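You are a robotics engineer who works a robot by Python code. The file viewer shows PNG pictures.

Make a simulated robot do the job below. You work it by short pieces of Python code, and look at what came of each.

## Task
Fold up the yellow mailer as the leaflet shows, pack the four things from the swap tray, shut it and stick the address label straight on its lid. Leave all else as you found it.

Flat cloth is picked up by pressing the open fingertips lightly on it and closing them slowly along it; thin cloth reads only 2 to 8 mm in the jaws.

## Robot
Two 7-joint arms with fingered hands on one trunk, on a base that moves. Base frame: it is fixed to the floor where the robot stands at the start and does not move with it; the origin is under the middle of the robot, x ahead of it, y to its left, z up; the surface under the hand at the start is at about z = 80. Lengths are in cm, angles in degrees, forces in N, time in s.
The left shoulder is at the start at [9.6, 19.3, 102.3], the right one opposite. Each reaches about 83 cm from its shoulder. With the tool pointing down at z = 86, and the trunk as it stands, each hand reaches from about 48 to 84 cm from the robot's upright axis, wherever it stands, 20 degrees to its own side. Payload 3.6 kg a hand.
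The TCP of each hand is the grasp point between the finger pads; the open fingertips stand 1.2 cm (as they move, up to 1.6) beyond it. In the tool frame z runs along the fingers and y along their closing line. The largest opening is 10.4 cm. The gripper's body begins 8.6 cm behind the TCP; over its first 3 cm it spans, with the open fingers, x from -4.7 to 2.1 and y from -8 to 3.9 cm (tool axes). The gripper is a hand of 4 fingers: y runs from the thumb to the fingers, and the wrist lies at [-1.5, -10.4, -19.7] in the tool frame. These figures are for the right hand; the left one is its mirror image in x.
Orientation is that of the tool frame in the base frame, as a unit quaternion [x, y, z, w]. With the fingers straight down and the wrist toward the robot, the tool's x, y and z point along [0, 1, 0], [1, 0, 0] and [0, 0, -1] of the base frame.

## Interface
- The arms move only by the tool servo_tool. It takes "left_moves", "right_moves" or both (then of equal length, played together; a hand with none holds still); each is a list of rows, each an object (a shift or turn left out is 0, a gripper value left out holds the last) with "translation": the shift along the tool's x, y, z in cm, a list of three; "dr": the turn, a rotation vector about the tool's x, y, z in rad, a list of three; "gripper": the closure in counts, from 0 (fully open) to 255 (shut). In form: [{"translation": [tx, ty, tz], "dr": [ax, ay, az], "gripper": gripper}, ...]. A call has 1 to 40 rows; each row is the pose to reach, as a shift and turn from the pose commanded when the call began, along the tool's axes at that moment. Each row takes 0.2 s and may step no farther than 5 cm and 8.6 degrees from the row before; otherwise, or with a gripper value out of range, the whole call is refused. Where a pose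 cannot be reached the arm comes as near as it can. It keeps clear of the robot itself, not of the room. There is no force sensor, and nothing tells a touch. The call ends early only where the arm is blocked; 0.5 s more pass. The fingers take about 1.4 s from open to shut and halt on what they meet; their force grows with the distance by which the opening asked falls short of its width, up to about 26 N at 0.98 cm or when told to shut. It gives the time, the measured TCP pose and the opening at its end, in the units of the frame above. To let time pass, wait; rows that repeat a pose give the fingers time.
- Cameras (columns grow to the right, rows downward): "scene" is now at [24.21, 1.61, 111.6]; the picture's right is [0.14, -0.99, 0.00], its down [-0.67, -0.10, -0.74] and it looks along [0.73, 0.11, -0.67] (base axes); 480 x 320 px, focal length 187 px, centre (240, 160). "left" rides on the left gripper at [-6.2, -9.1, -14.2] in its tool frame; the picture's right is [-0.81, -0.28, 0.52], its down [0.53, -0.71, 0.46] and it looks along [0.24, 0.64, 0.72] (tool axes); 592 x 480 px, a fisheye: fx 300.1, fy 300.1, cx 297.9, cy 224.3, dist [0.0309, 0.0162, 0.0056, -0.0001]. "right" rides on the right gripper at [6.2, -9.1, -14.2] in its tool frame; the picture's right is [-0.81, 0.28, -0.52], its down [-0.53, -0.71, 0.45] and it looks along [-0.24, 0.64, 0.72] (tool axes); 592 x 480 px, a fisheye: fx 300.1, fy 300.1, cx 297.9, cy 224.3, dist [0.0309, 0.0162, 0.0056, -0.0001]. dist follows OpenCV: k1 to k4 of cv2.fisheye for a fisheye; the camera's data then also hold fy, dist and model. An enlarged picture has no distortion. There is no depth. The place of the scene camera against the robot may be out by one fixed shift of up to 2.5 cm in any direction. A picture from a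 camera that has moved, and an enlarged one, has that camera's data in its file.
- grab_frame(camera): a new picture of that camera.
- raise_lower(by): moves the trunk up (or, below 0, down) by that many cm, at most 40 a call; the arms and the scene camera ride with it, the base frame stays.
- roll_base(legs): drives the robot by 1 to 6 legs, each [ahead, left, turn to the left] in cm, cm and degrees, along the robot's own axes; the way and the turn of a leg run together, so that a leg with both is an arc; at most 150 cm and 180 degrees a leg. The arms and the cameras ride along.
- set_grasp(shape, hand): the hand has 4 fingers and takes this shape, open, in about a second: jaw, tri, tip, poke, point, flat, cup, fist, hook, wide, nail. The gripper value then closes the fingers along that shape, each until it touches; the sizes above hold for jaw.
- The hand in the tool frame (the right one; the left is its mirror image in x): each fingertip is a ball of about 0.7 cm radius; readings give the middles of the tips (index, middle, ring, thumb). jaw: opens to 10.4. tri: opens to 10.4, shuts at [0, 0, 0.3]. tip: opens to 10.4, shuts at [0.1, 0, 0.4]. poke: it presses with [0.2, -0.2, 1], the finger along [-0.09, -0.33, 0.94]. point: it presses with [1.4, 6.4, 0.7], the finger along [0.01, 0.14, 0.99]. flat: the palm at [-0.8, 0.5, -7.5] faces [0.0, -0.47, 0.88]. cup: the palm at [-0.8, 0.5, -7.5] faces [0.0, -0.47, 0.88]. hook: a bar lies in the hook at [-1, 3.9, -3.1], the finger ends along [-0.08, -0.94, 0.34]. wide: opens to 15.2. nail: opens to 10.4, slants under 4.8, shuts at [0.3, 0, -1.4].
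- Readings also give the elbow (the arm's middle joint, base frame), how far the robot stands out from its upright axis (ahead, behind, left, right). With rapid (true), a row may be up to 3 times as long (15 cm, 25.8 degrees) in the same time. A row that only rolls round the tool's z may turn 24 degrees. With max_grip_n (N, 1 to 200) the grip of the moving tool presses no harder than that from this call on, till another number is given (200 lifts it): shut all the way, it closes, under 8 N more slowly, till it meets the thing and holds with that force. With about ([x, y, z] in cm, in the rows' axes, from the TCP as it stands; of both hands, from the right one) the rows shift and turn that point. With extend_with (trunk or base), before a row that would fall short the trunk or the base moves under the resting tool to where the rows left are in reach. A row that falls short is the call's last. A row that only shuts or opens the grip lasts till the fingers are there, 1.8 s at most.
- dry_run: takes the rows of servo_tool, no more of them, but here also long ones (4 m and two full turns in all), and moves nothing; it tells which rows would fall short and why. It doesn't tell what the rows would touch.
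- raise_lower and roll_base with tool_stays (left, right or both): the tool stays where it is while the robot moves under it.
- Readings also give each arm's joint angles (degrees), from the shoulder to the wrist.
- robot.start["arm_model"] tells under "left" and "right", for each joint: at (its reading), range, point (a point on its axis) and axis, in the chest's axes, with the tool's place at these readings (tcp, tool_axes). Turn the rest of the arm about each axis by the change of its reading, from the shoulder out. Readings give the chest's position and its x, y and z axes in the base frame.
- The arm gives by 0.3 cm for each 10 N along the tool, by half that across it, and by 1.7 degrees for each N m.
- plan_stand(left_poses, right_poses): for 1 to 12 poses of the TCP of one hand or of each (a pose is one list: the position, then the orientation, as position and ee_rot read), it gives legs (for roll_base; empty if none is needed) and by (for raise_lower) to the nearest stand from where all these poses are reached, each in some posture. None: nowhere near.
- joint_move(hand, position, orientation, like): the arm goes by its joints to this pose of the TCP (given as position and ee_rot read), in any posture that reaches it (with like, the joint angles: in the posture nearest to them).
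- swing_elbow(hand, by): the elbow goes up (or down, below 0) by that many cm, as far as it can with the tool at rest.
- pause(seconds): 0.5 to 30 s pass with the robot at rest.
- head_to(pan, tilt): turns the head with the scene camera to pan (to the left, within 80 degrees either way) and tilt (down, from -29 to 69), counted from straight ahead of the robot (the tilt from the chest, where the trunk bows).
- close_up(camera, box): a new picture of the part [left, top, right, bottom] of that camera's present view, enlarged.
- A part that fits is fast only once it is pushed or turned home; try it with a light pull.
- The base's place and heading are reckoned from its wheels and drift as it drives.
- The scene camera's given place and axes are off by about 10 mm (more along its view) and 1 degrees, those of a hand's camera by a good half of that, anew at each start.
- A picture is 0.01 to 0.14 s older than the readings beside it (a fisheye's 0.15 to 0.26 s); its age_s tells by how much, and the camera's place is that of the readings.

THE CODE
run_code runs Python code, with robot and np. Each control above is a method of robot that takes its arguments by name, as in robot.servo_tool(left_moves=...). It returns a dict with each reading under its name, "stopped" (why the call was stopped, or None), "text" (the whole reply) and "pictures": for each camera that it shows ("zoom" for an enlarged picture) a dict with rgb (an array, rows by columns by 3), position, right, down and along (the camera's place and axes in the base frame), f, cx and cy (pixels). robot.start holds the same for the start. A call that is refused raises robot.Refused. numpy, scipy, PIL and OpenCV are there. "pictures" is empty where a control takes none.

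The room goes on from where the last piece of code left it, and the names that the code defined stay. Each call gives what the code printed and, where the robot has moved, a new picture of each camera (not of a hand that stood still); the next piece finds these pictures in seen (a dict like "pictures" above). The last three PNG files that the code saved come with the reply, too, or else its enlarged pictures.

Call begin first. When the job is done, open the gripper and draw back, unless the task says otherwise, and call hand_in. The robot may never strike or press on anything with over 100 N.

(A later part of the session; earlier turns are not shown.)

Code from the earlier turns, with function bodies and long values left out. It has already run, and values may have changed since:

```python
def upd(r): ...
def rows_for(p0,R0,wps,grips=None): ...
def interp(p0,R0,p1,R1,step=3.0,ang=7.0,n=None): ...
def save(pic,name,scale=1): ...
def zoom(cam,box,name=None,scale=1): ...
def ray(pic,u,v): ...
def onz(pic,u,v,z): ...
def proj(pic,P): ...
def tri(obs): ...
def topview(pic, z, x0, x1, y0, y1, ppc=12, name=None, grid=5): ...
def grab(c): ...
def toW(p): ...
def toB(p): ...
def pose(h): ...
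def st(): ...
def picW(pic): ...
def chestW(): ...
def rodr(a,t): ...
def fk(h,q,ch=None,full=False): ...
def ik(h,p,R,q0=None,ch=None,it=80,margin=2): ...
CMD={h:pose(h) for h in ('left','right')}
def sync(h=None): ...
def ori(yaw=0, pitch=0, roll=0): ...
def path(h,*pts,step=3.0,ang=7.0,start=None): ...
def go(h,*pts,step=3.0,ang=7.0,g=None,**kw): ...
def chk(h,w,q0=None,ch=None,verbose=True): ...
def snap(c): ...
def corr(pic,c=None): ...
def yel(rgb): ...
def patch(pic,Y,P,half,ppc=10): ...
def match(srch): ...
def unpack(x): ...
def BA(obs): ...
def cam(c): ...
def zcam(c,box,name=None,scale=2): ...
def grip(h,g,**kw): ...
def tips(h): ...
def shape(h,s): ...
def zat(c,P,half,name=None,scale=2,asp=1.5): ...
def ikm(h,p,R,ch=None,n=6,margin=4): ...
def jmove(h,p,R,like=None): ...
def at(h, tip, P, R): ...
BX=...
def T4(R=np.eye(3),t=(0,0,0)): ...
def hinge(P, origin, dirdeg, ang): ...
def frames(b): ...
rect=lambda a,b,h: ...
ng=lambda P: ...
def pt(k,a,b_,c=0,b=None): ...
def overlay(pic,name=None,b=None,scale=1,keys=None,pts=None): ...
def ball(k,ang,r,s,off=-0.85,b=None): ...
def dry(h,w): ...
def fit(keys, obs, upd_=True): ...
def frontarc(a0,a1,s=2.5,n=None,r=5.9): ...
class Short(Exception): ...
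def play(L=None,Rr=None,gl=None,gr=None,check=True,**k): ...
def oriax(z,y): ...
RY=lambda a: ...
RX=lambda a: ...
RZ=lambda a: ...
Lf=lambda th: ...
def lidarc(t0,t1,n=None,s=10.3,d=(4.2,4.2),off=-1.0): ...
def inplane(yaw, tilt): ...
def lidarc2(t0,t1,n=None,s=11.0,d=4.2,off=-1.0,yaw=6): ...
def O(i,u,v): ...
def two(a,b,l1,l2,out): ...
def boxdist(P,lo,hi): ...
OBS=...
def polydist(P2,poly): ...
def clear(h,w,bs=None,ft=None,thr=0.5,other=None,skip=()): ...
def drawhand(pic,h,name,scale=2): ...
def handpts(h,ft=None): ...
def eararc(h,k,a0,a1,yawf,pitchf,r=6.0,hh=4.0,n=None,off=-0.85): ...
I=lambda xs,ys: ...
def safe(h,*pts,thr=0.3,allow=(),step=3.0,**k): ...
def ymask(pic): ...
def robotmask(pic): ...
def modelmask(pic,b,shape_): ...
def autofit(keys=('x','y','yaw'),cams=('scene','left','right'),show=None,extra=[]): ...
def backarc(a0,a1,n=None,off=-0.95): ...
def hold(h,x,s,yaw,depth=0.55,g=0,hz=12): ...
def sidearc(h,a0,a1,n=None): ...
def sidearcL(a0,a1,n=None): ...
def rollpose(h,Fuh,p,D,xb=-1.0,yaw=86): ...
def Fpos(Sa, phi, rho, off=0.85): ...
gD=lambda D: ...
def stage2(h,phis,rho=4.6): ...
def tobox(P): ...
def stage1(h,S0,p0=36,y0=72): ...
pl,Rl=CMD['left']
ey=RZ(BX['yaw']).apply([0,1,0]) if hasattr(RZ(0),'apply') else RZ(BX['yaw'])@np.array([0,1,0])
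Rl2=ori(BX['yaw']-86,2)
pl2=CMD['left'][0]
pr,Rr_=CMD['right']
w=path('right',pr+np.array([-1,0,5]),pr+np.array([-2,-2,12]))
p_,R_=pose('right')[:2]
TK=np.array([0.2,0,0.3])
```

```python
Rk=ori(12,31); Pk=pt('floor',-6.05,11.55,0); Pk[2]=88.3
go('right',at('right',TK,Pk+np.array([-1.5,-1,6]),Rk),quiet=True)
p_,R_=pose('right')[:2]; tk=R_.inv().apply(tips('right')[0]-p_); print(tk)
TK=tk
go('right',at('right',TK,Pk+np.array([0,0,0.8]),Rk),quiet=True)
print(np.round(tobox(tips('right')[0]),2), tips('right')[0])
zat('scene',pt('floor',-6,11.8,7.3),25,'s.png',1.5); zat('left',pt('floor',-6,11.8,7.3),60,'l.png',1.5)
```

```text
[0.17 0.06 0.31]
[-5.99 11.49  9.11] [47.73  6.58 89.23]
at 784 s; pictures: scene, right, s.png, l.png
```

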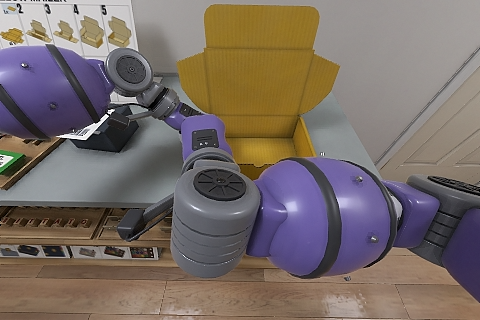

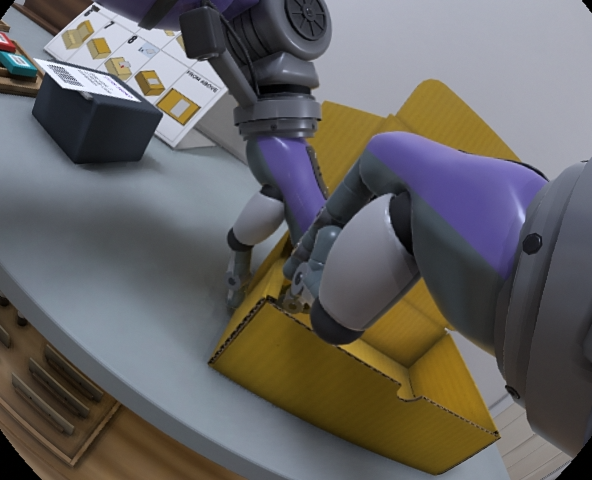

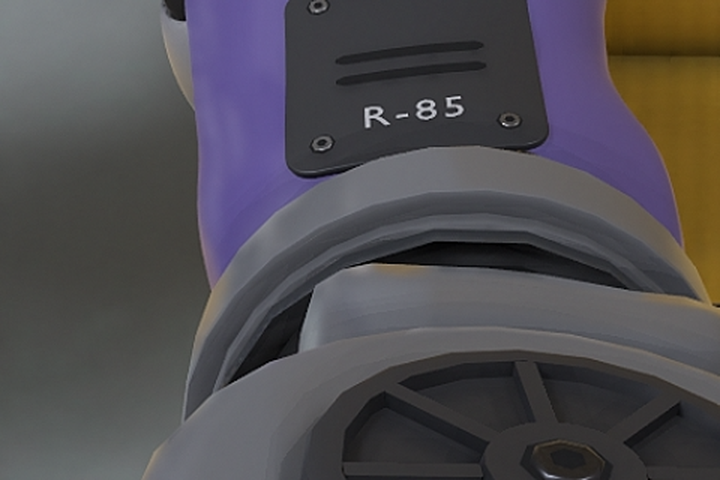

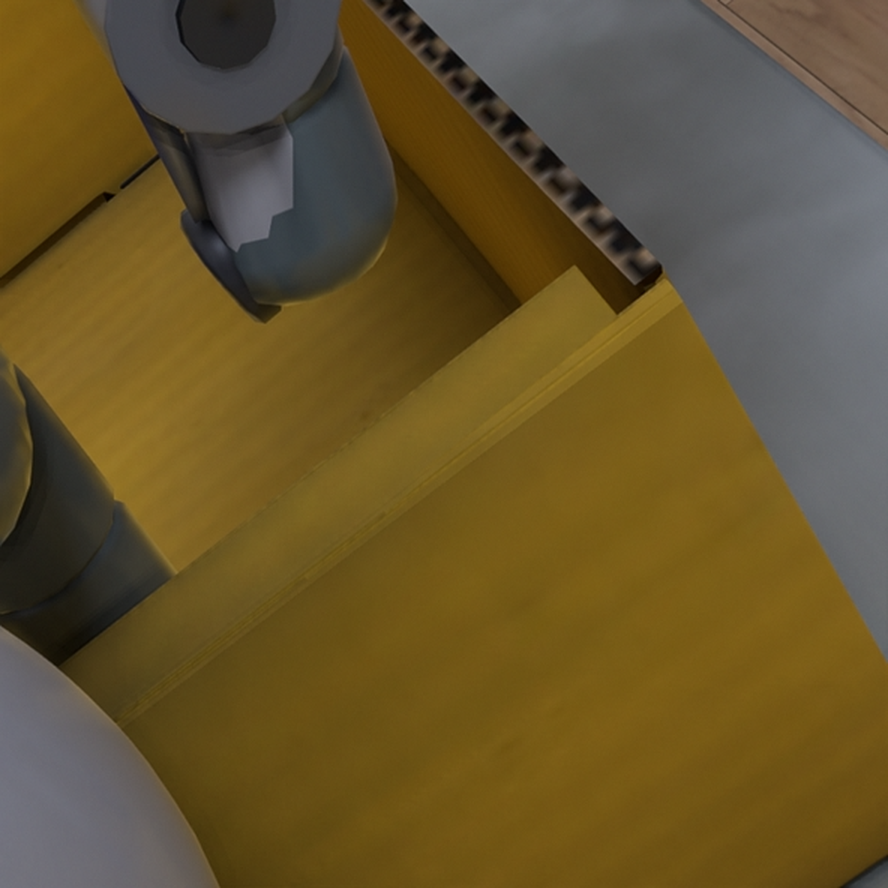

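```python
zl=zat('left',pt('floor',-6,11.8,7.3),60); zr=zat('right',pt('floor',-6.5,11.8,7.6),35,'r.png',1.5)
overlay(zr,'r2.png',scale=1.5,pts=[tips('right')[0]])
```

```text
at 784 s; pictures: r.png, r2.png
```

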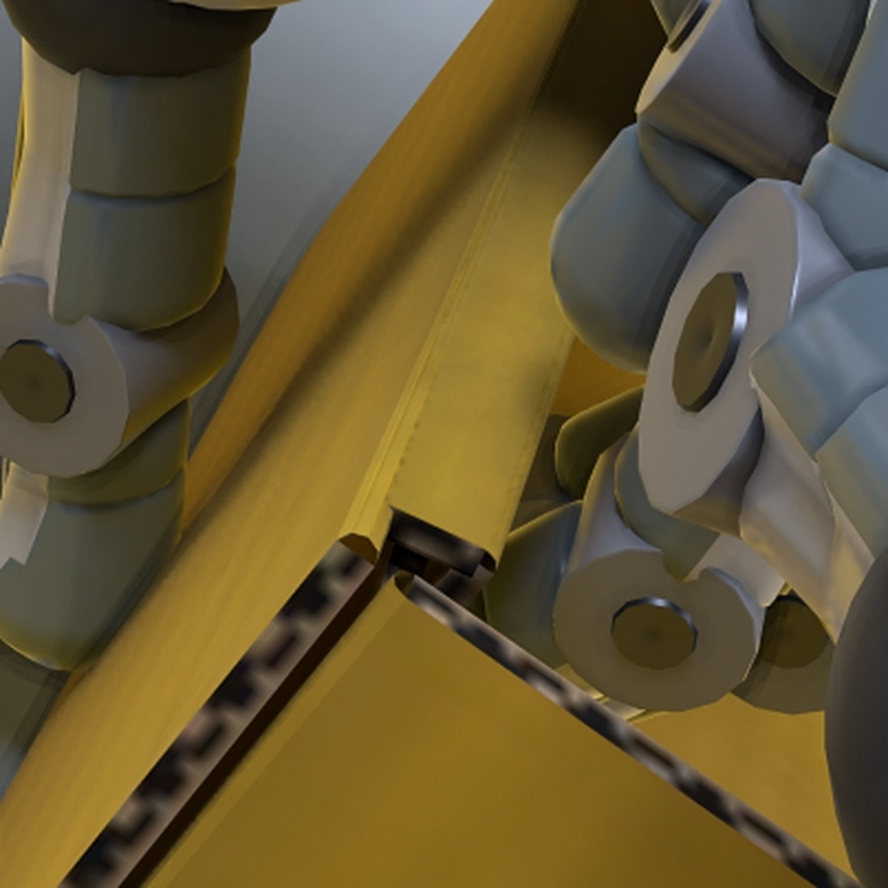

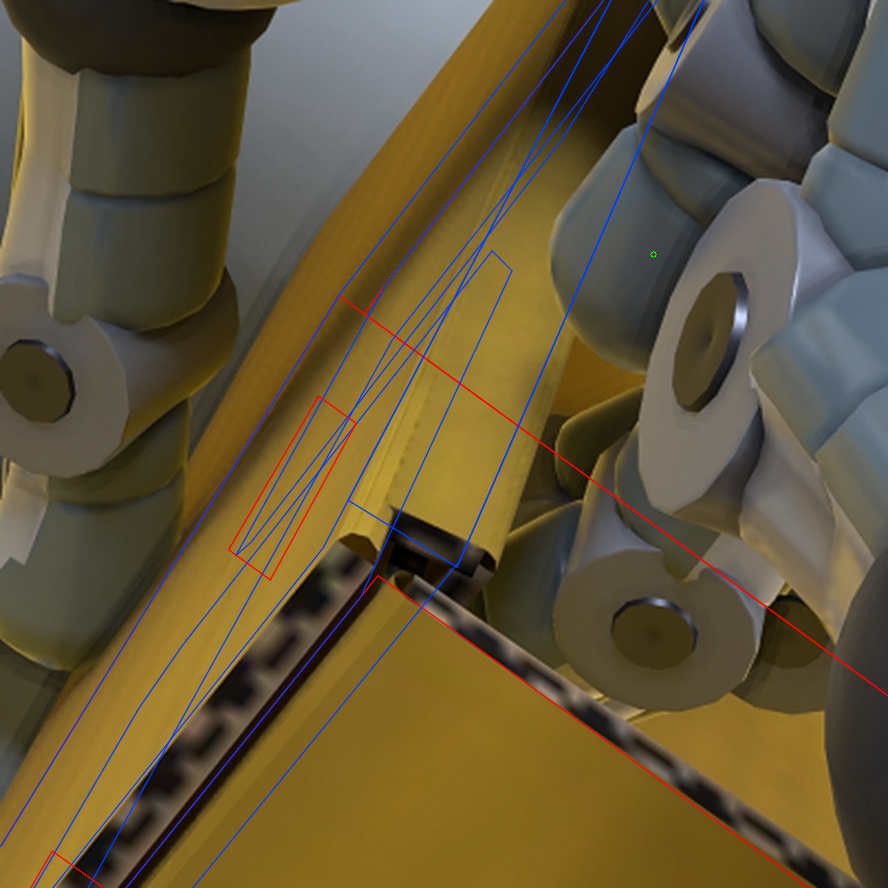

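```python
pl,Rl=CMD['left']
play(L=[(pl-np.array([0,0,0.1]),Rl),(pl-np.array([0,0,0.2]),Rl),(pl-np.array([0,0,0.2]),Rl)],gl=255,max_grip_n=6,quiet=True)
for dz in (0.0,-0.5,-0.9):
    go('right',at('right',TK,Pk+np.array([0,0,dz]),Rk),step=0.4,quiet=True)
    print(dz,np.round(tobox(tips('right')[0]),2), np.round(pose('right')[0]-CMD['right'][0],2))
zat('right',pt('floor',-6.5,11.8,7.6),35,'r.png',1.2); zat('left',pt('floor',-6,11.8,7.3),60,'l.png',1.2)
```

```text
0.0 [-5.98 11.4   8.25] [ 0.07 -0.15  0.08]
right at [47.5   6.5  88.45] err [-0.01  0.07  0.42] 0.4 deg w 0.02
-0.5 [-6.06 11.62  8.1 ] [-0.01  0.07  0.42]
right at [47.49  6.52 88.43] err [-0.02  0.09  0.8 ] 0.8 deg w 0.02
-0.9 [-6.03 11.68  8.13] [-0.02  0.09  0.8 ]
at 788 s; pictures: scene, right, r.png, l.png
```

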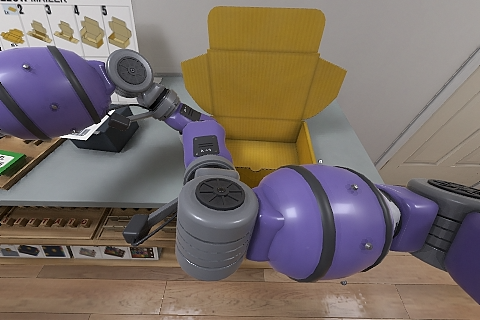

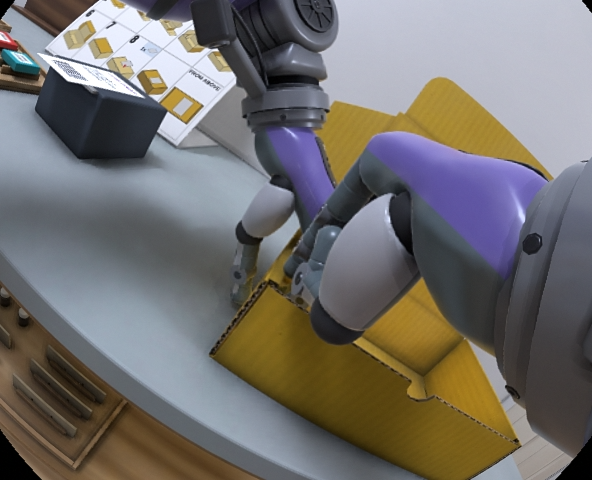

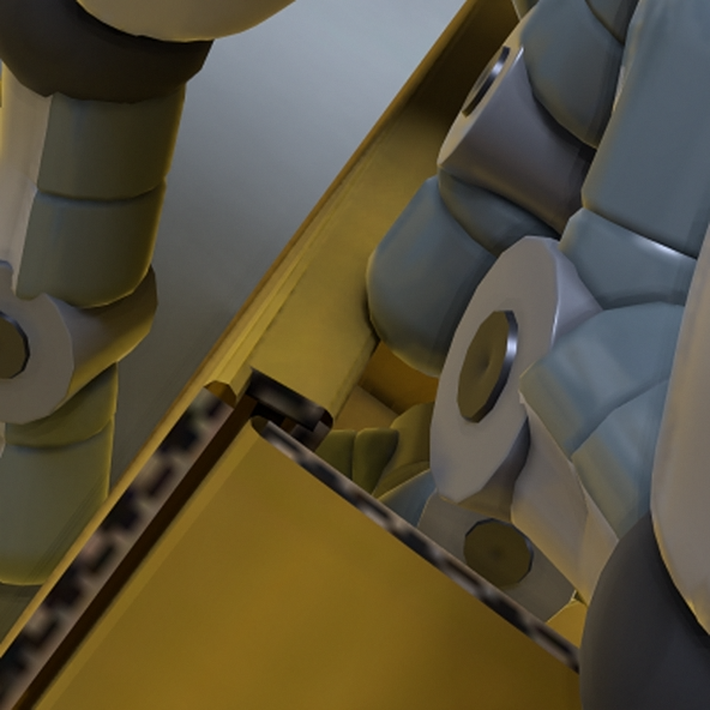

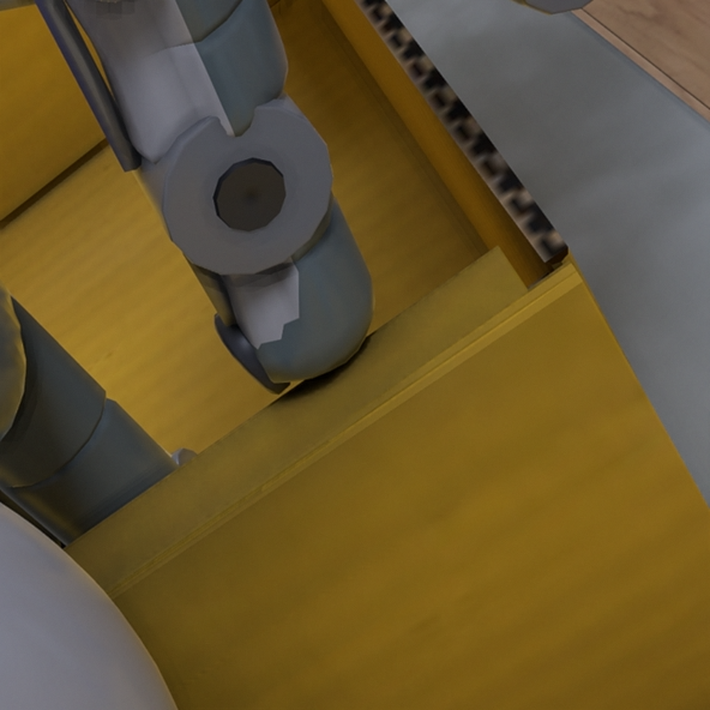

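```python
BXs=dict(BX)
pics=autofit(('x','y','z','yaw','roll','pitch'),show=('scene','right','left'))
st(); print(np.round([tobox(p) for p in tips('left')],2))
```

```text
{'x': 52.8, 'y': -4.93, 'z': 80.25, 'yaw': -2.81, 'roll': -0.14, 'pitch': 0.48}
left [52.    7.11 81.6 ] y [-0.04 -1.    0.04] z [-0.   -0.04 -1.  ] w 0.86 jaw J [101.7, 39.8, -80.1, 86.9, 106.8, -60.9, -55.8] elb [ 32.13  36.91 103.73]
right [47.49  6.52 88.43] y [0.84 0.17 0.52] z [ 0.51  0.11 -0.85] w 0.02 poke J [84.1, 19.8, -83.3, 127.7, -11.6, -95.0, 76.3] elb [ 32.26 -27.04  93.56]
t 787.7 base [2.34, -24.07, 17.0] trunk [-35.1, 18.5] chest [  6.19  -0.11 112.9 ]
[[-2.13 11.04  1.14]
 [-0.31 10.85  1.14]
 [ 1.29 10.81  1.38]
 [-1.35 13.08  0.96]]
at 788 s; pictures: none, as the robot has not moved
```

```python
BX.update(z=80.12,roll=0,pitch=0)
go('right',at('right',TK,Pk+np.array([0,0,-1.3]),Rk),step=0.4,quiet=True)
print(np.round(tobox(tips('right')[0]),2), np.round(pose('right')[0]-CMD['right'][0],2))
upd(robot.pause(seconds=3))
pl,Rl=CMD['left']
for g in (225,210,195,180,165):
    play(L=[(pl+np.array([0,0,0.2]),Rl)]*2,gl=g,quiet=True)
upd(robot.pause(seconds=2))
st()
zat('right',pt('floor',-6.5,11.8,7.6),35,'r.png',1.2); zat('left',pt('floor',-6,11.8,7.3),60,'l.png',1.2)
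```

```text
right at [47.27  6.45 88.27] err [-0.24  0.02  1.04] 0.9 deg w 0.02
[-5.7  11.4   7.93] [-0.24  0.02  1.04]
left [52.2   7.03 81.71] y [-0.05 -1.    0.04] z [-0.   -0.04 -1.  ] w 3.78 jaw J [101.8, 39.7, -80.0, 86.9, 106.9, -61.1, -55.7] elb [ 32.18  36.91 103.97]
right [47.74  6.5  88.25] y [0.83 0.17 0.53] z [ 0.51  0.11 -0.85] w 0.02 poke J [83.9, 19.9, -83.5, 127.3, -12.2, -94.6, 76.5] elb [ 32.25 -26.99  93.53]
t 798.1 base [2.34, -24.07, 17.0] trunk [-35.1, 18.5] chest [  6.2   -0.12 112.89]
at 798 s; pictures: scene, left, r.png, l.png
```

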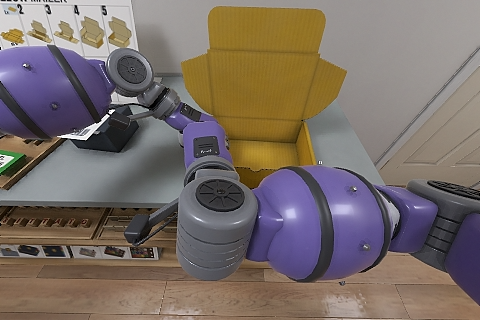

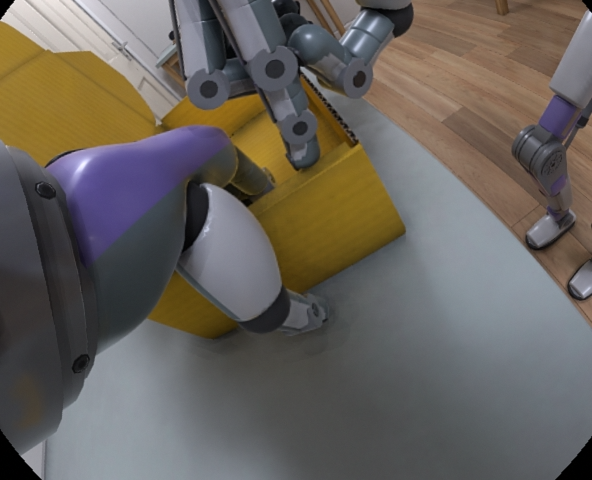

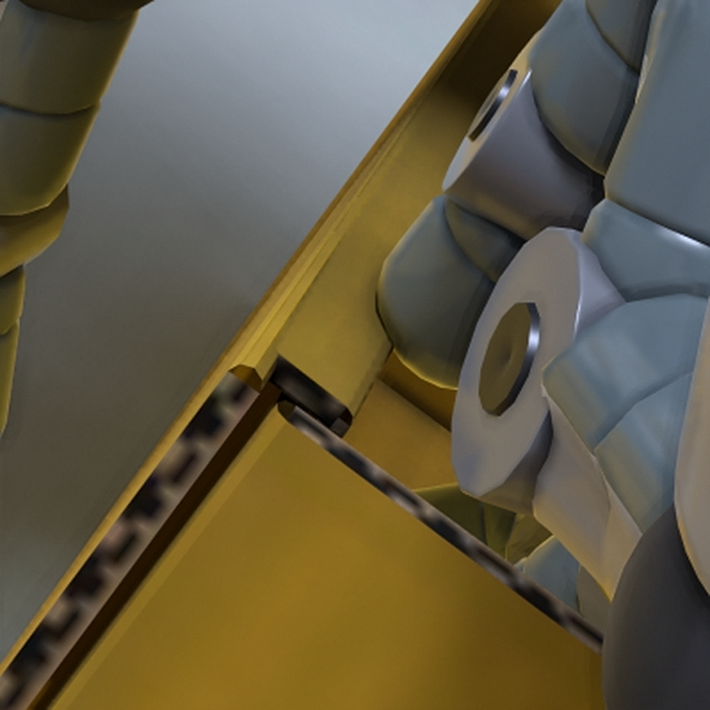

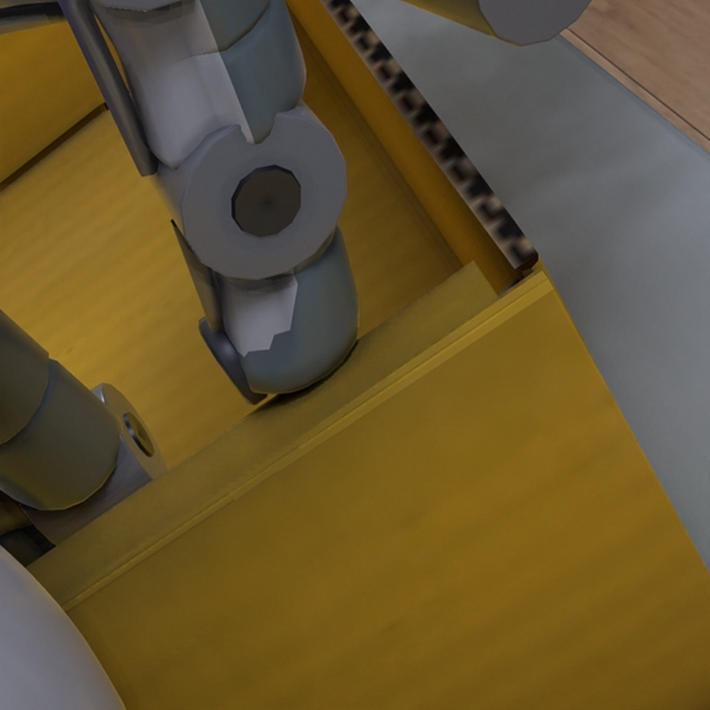

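```python
go('right',at('right',TK,Pk+np.array([0,0,0.6]),Rk),step=0.4,quiet=True)
upd(robot.pause(seconds=1.5))
go('right',at('right',TK,Pk+np.array([-1.5,-1,6]),Rk),(np.array([47,-10,99]),ori(60,5)),quiet=True)
pics=autofit(('x','y','yaw','B','L'),show=('scene',))
zat('right',pt('floor',0,11.4,2),70,'r.png',1.5); zat('scene',pt('floor',0,11.4,4),30,'s.png',1.5)
```

```text
{'x': 52.78, 'y': -4.78, 'yaw': -3.76, 'B': 83.17, 'L': 1.91}
at 803 s; pictures: scene, right, fit.png, r.png, s.png
```

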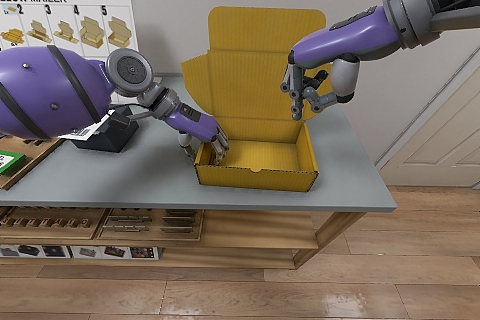

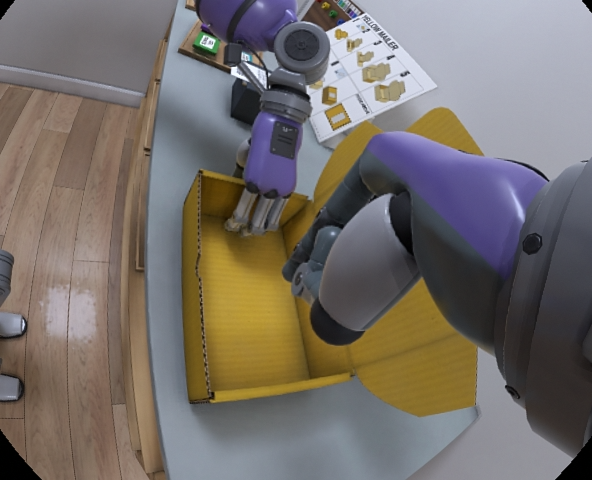

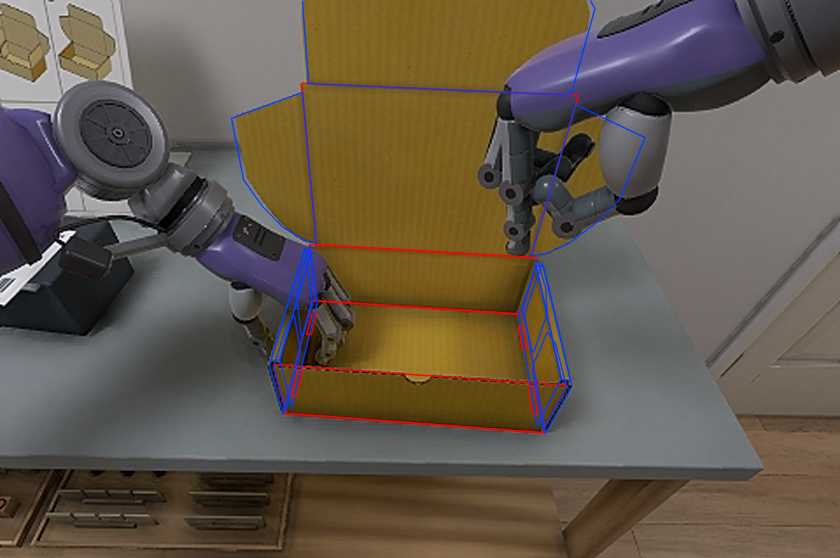

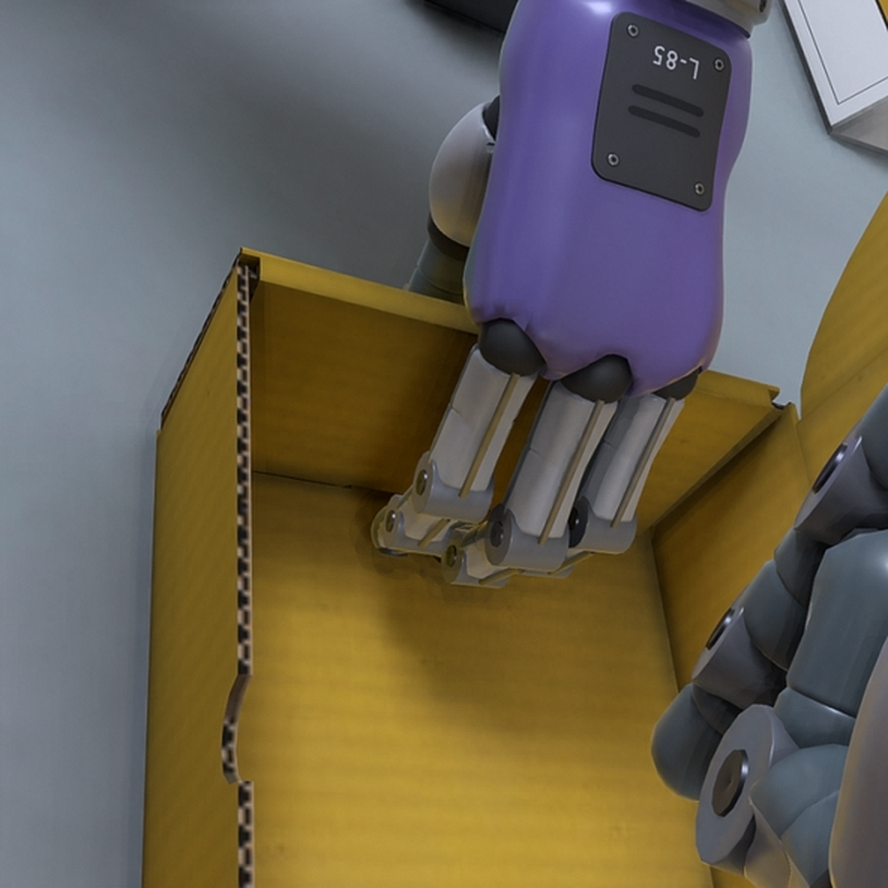

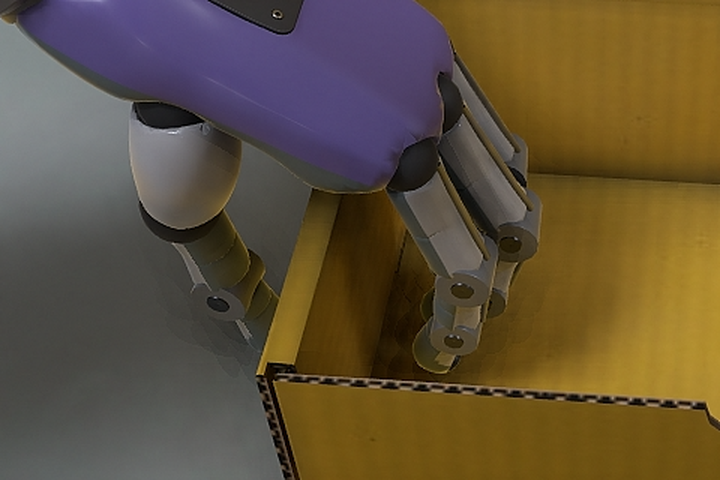

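```python
pl,Rl=CMD['left']
go('left',pl+np.array([0,0,9]),quiet=True)
go('left',(np.array([47,16,102]),ori(-50,5)),quiet=True)
zat('scene',[BX['x'],BX['y'],84],60,'box.png',1.5)
zat('right',pt('floor',0,11.4,2),70,'r.png',1.2)
go('left',(np.array([42,20,104]),ori(-20,0)),quiet=True)
upd(robot.head_to(pan=50,tilt=48))
save(cam('scene'),'s.png',2); st()
```

```text
left [ 41.97  19.95 103.99] y [ 0.94 -0.35  0.  ] z [-0. -0. -1.] w 3.78 jaw J [128.7, 74.5, -71.3, 135.9, 85.3, -78.9, 43.3] elb [ 18.37  48.34 114.79]
right [46.94 -9.94 99.08] y [0.5  0.86 0.09] z [ 0.04  0.08 -1.  ] w 0.02 poke J [100.9, 54.9, -54.3, 120.5, 88.0, -70.1, 2.2] elb [ 26.96 -43.28 106.85]
t 810.0 base [2.34, -24.07, 17.0] trunk [-35.7, 18.0] chest [  6.09   0.   113.38]
at 810 s; pictures: scene, left, box.png, r.png, s.png
```

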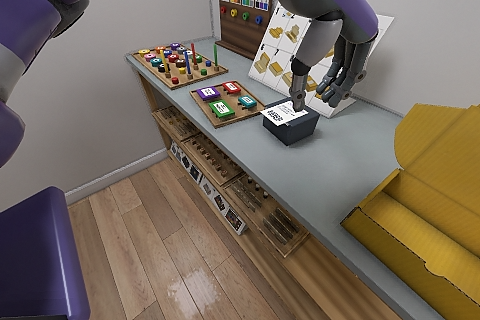

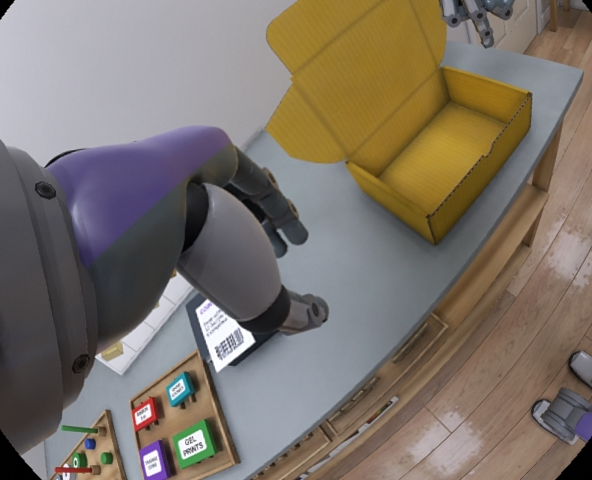

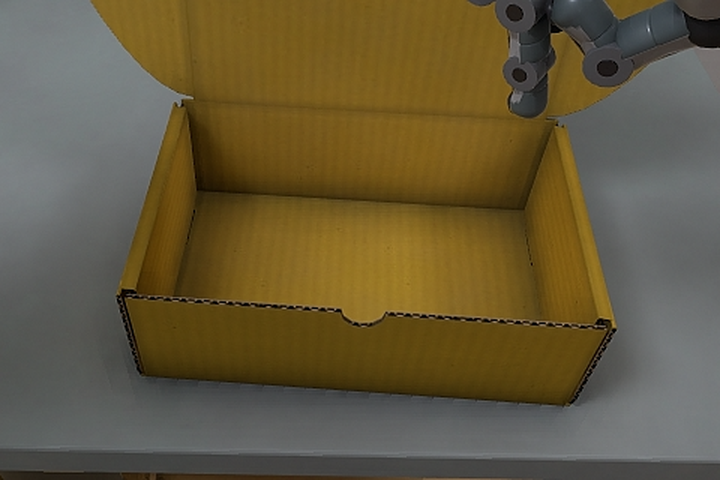

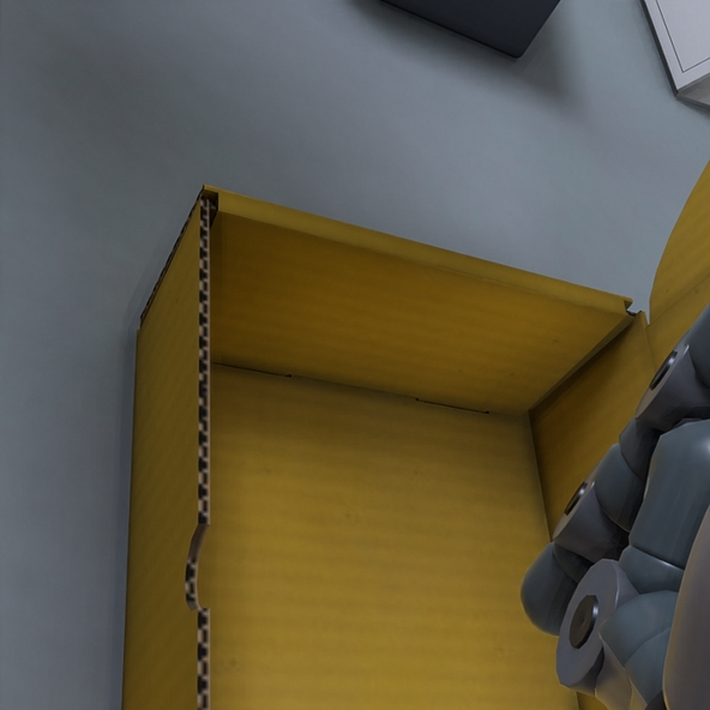

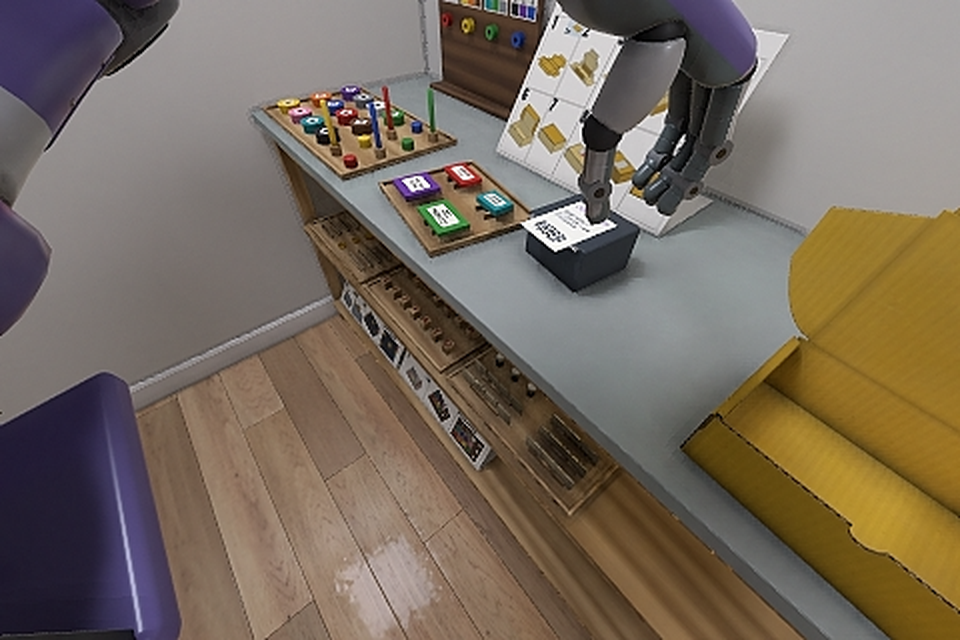

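```python
print(OBS)
w=path('left',(np.array([42,35,104]),ori(5,0)),(np.array([45,56,102]),ori(25,-5)))
clear('left',w,thr=2)
play(L=w,quiet=True); st()
V1=cam('left'); S1=zat('scene',[55,56,82],35,'s.png',2); Z1=zat('left',[55,56,82],130,'l.png',1.6)
```

```text
{'table': ([41.15, -34.4, 70], [99, 140, 80]), 'dispenser': ([54, 28.6, 80], [67, 42, 87.7]), 'label': ([51.8, 32.8, 87], [55, 41, 87.9]), 'leaflet': ([77, 30, 80], [97, 70, 107])}
left 13 rows; near: {}
left [ 44.98  55.94 101.97] y [ 0.9   0.42 -0.1 ] z [-0.08 -0.05 -1.  ] w 3.78 jaw J [116.6, 92.1, -66.8, 91.4, 78.2, -79.4, 23.5] elb [  9.32  50.69 113.43]
right [46.94 -9.92 99.08] y [0.5  0.86 0.09] z [ 0.04  0.08 -1.  ] w 0.02 poke J [100.9, 54.9, -54.3, 120.6, 88.0, -70.1, 2.3] elb [ 26.96 -43.28 106.85]
t 812.9 base [2.34, -24.07, 17.0] trunk [-35.7, 18.0] chest [  6.1    0.02 113.38]
at 813 s; pictures: scene, left, s.png, l.png
```

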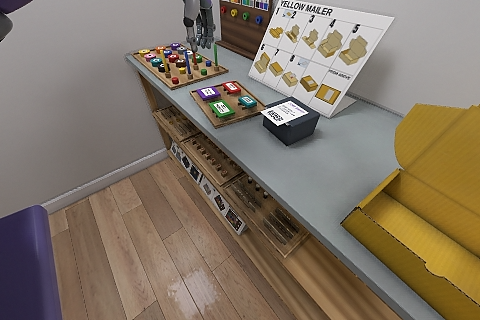

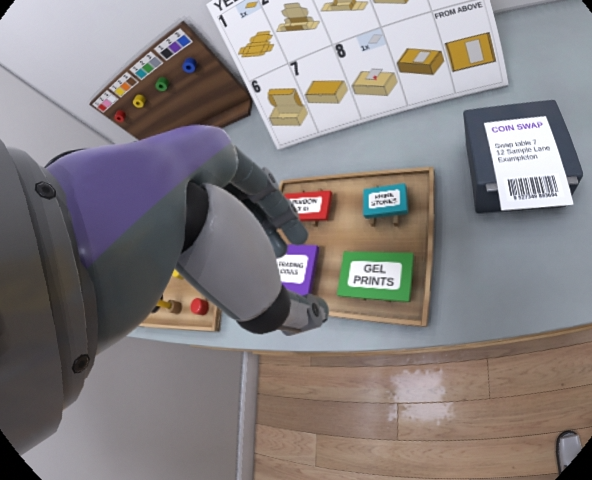

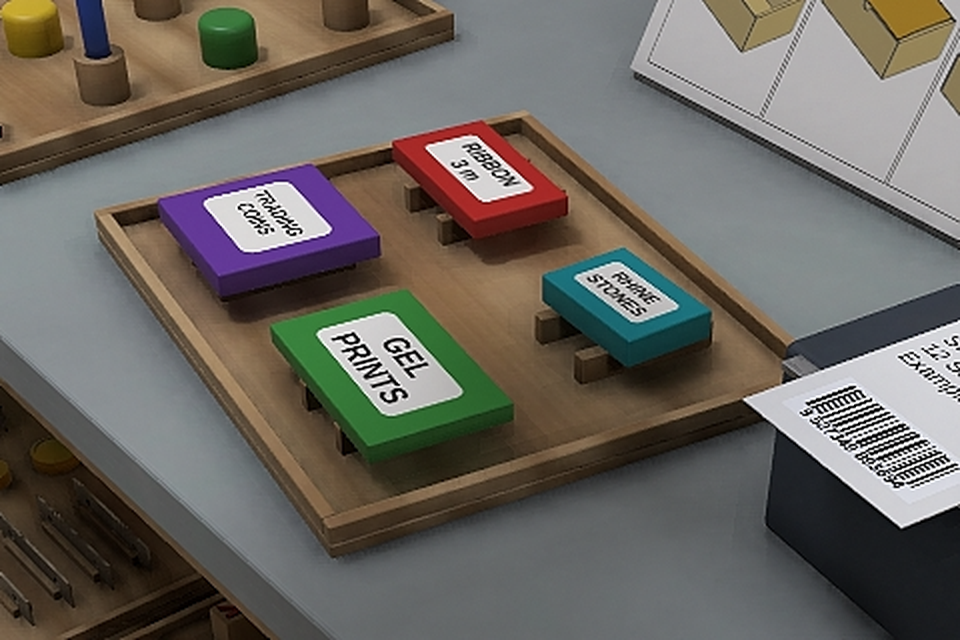

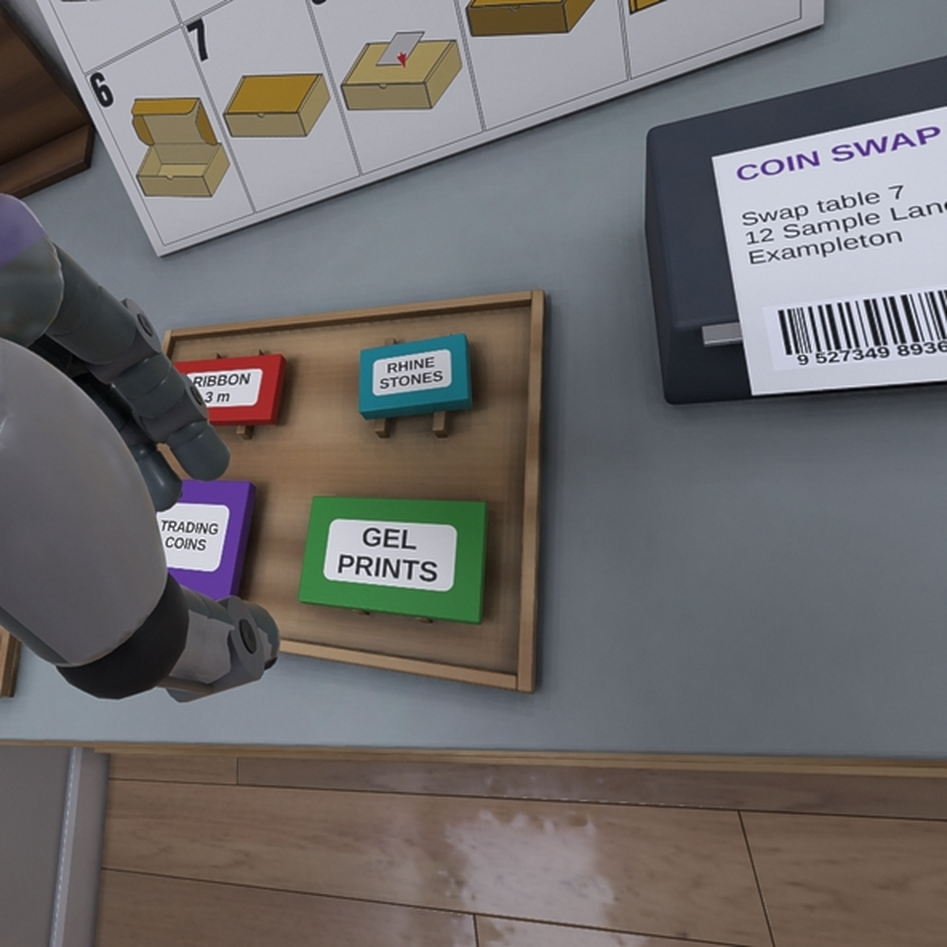

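```python
zat('left',[80,50,88],95,'leaf.png',1.8)
go('left',(np.array([44,68,101]),ori(25,-5)),quiet=True); st()
V2=cam('left'); Z2=zat('left',[55,58,82],110,'l.png',1.6)
```

```text
left [ 44.2   67.99 100.99] y [ 0.9   0.42 -0.09] z [-0.08 -0.04 -1.  ] w 3.78 jaw J [115.6, 85.6, -63.0, 59.2, 80.4, -76.4, -3.4] elb [ 13.32  50.11 113.2 ]
right [46.95 -9.94 99.07] y [0.5  0.86 0.09] z [ 0.04  0.08 -1.  ] w 0.02 poke J [100.9, 54.9, -54.3, 120.6, 88.0, -70.1, 2.3] elb [ 26.96 -43.28 106.85]
t 814.4 base [2.34, -24.07, 17.0] trunk [-35.7, 18.0] chest [  6.1   -0.   113.38]
at 814 s; pictures: scene, left, leaf.png, l.png
```

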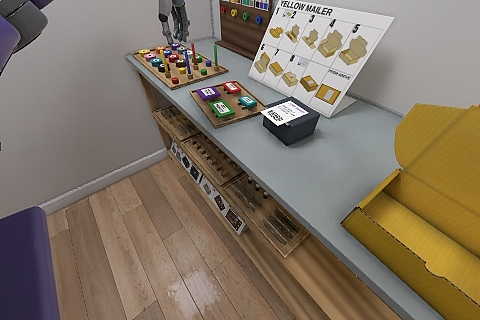

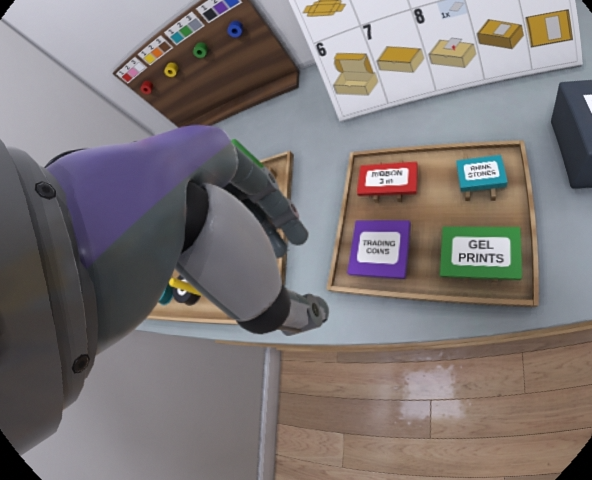

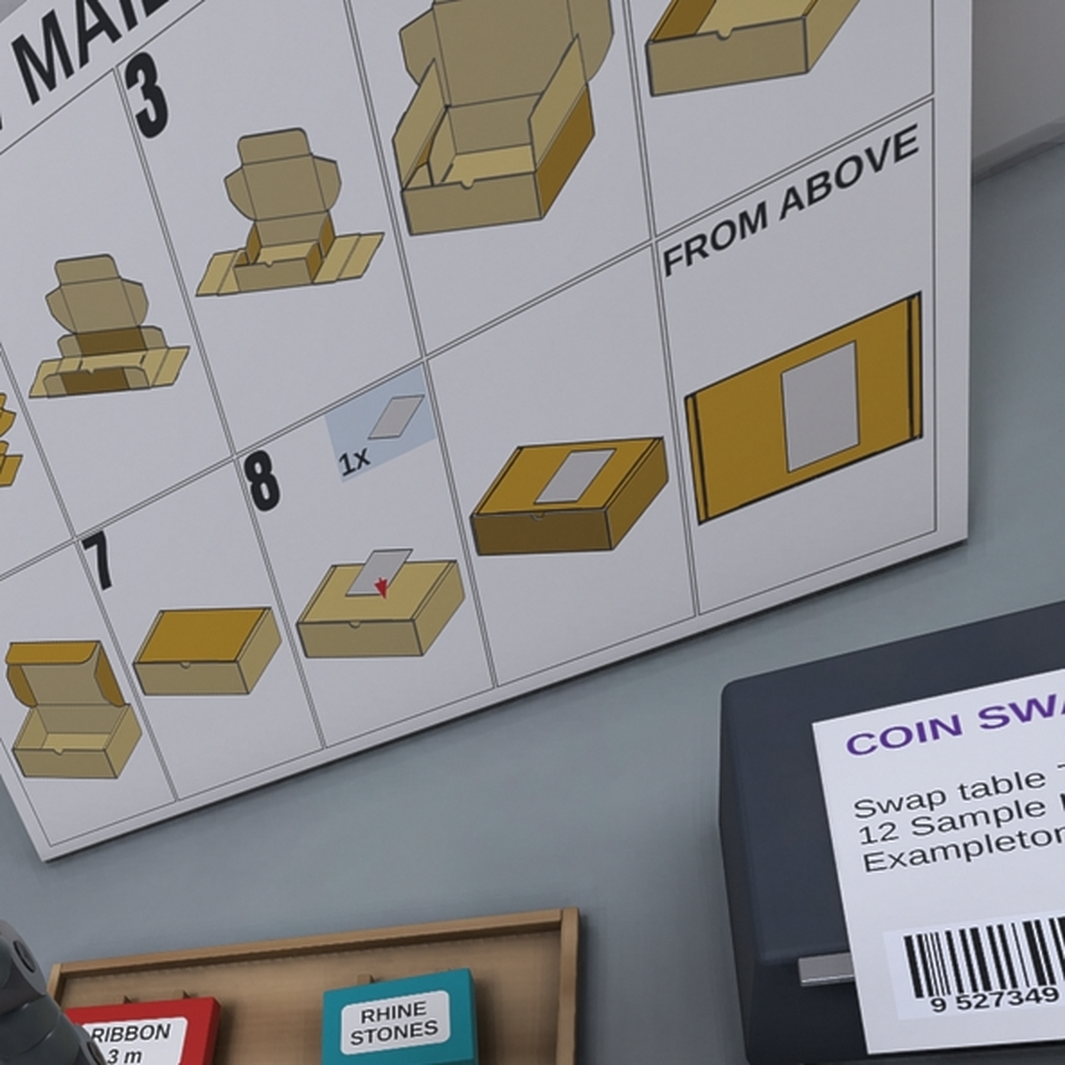

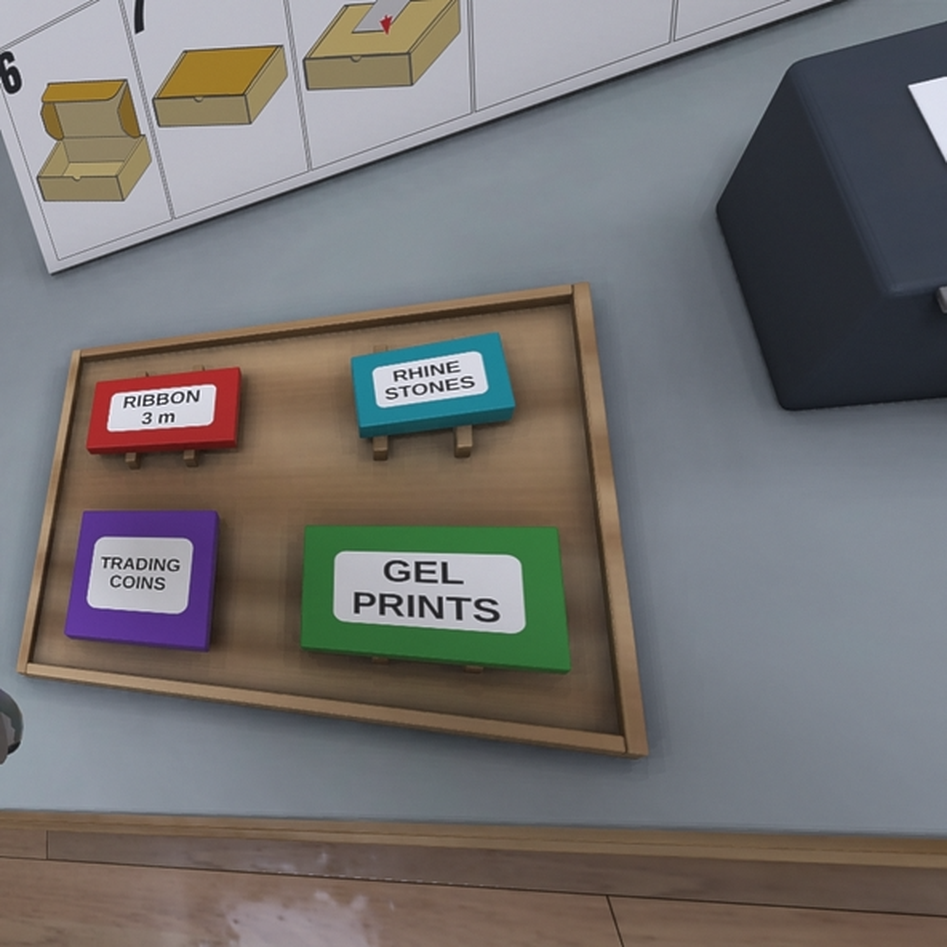

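```python
def T3(z1=None,z2=None,s1=None):
    o=[]
    if z1: o.append((Z1,z1[0]/1.6,z1[1]/1.6))
    if z2: o.append((Z2,z2[0]/1.6,z2[1]/1.6))
    if s1: o.append((S1,s1[0]/2,s1[1]/2))
    P,r=tri(o); return P,r
data={'green':[((314,496),(304,527),(410,290)),((487,502),(557,527),(513,404)),((483,621),(569,668),(366,447)),((299,600),(302,646),(271,324))],
'teal':[((360,350),(351,357),(626,248)),((466,335),(500,333),(711,311)),((472,398),(515,408),(628,339)),((360,410),(358,425),(543,273))],
'red':[(None,(96,381),(484,121)),((283,355),(241,368),(567,197)),((274,417),(236,437),(473,219)),(None,(88,443),(392,139))],
'purple':[(None,(82,511),(311,164)),((251,483),(217,512),(380,236)),(None,(207,647),(218,277)),(None,(65,635),(159,198))],
'tray':[(None,(72,351),(527,112)),((543,291),(589,283),None),((533,691),(647,755),(330,533)),(None,(18,670),(95,212))]}
IT={}
for k,v in data.items():
    Ps=[]
    for d in v:
        P,r=T3(*d); Ps.append(P); s=''
        if d[0] and d[1]: s=np.round(T3(d[0],d[1])[0],2)
        print(k,np.round(P,2),np.round(r,2),s)
    IT[k]=np.array(Ps)
```

```text
green [53.81 60.09 81.82] [0.49 0.35 0.54] [52.91 59.93 83.49]
green [52.19 51.2  81.86] [0.43 0.36 0.38] [51.46 51.42 83.48]
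green [46.49 52.19 81.92] [0.26 0.26 0.27] [46.2  52.3  82.86]
green [48.02 60.99 82.1 ] [0.42 0.28 0.45] [47.5  60.81 83.57]
teal [62.32 56.81 82.16] [0.65 0.4  0.5 ] [60.55 56.74 84.53]
teal [61.68 50.98 82.23] [0.59 0.42 0.46] [60.07 51.29 84.44]
teal [57.73 51.25 82.33] [0.4  0.39 0.42] [56.82 51.47 83.7 ]
teal [58.32 57.1  82.31] [0.48 0.32 0.43] [57.19 57.05 84.05]
red [65.2  69.53 81.8 ] [0.26 0.26] 
red [63.35 61.79 82.01] [0.61 0.34 0.49] [61.63 61.41 84.22]
red [59.   62.45 82.19] [0.44 0.24 0.36] [57.93 62.14 83.84]
red [60.61 70.08 82.18] [0.15 0.15] 
purple [56.53 70.6  82.02] [0.26 0.26] 
purple [55.05 63.82 82.16] [0.53 0.28 0.52] [54.02 63.42 84.01]
purple [48.25 64.73 82.21] [0.24 0.24] 
purple [49.52 71.61 82.29] [0.34 0.34] 
tray [69.23 71.47 80.36] [0.29 0.29] 
tray [62.44 47.51 83.11] [0.19 0.19] [62.44 47.51 83.11]
tray [43.6  50.55 80.53] [0.33 0.32 0.35] [43.33 50.75 81.77]
tray [48.15 74.95 80.78] [0.25 0.25]
at 814 s; pictures: none, as the robot has not moved
```

```python
upd(robot.pause(seconds=0.6)); Z2b=zat('left',[55,58,82],110,'l.png',1.6)
print(Z2['position'],Z2b['position'],Z2['along'],Z2b['along'])
go('left',(np.array([43,62,92]),ori(25,15)),quiet=True); upd(robot.pause(seconds=0.6)); st()
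Z3=zat('left',[54,58,82],130,'l3.png',1.6)
```

```text
[ 39.33  59.62 115.46] [ 39.42  59.58 115.59] [ 0.42  0.46 -0.78] [ 0.42  0.46 -0.78]
left [43.09 61.97 92.01] y [0.88 0.41 0.26] z [ 0.24  0.1  -0.97] w 3.82 jaw J [103.8, 108.1, -85.1, 99.4, 67.4, -29.0, 33.4] elb [  1.43  49.62 114.22]
right [46.93 -9.92 99.08] y [0.5  0.86 0.09] z [ 0.04  0.08 -1.  ] w 0.02 poke J [101.4, 54.8, -54.1, 120.5, 88.2, -70.4, 2.4] elb [ 27.23 -43.41 106.58]
t 816.8 base [2.34, -24.07, 17.0] trunk [-35.7, 18.0] chest [  6.15   0.15 113.17]
at 817 s; pictures: scene, left, l.png, l3.png
```

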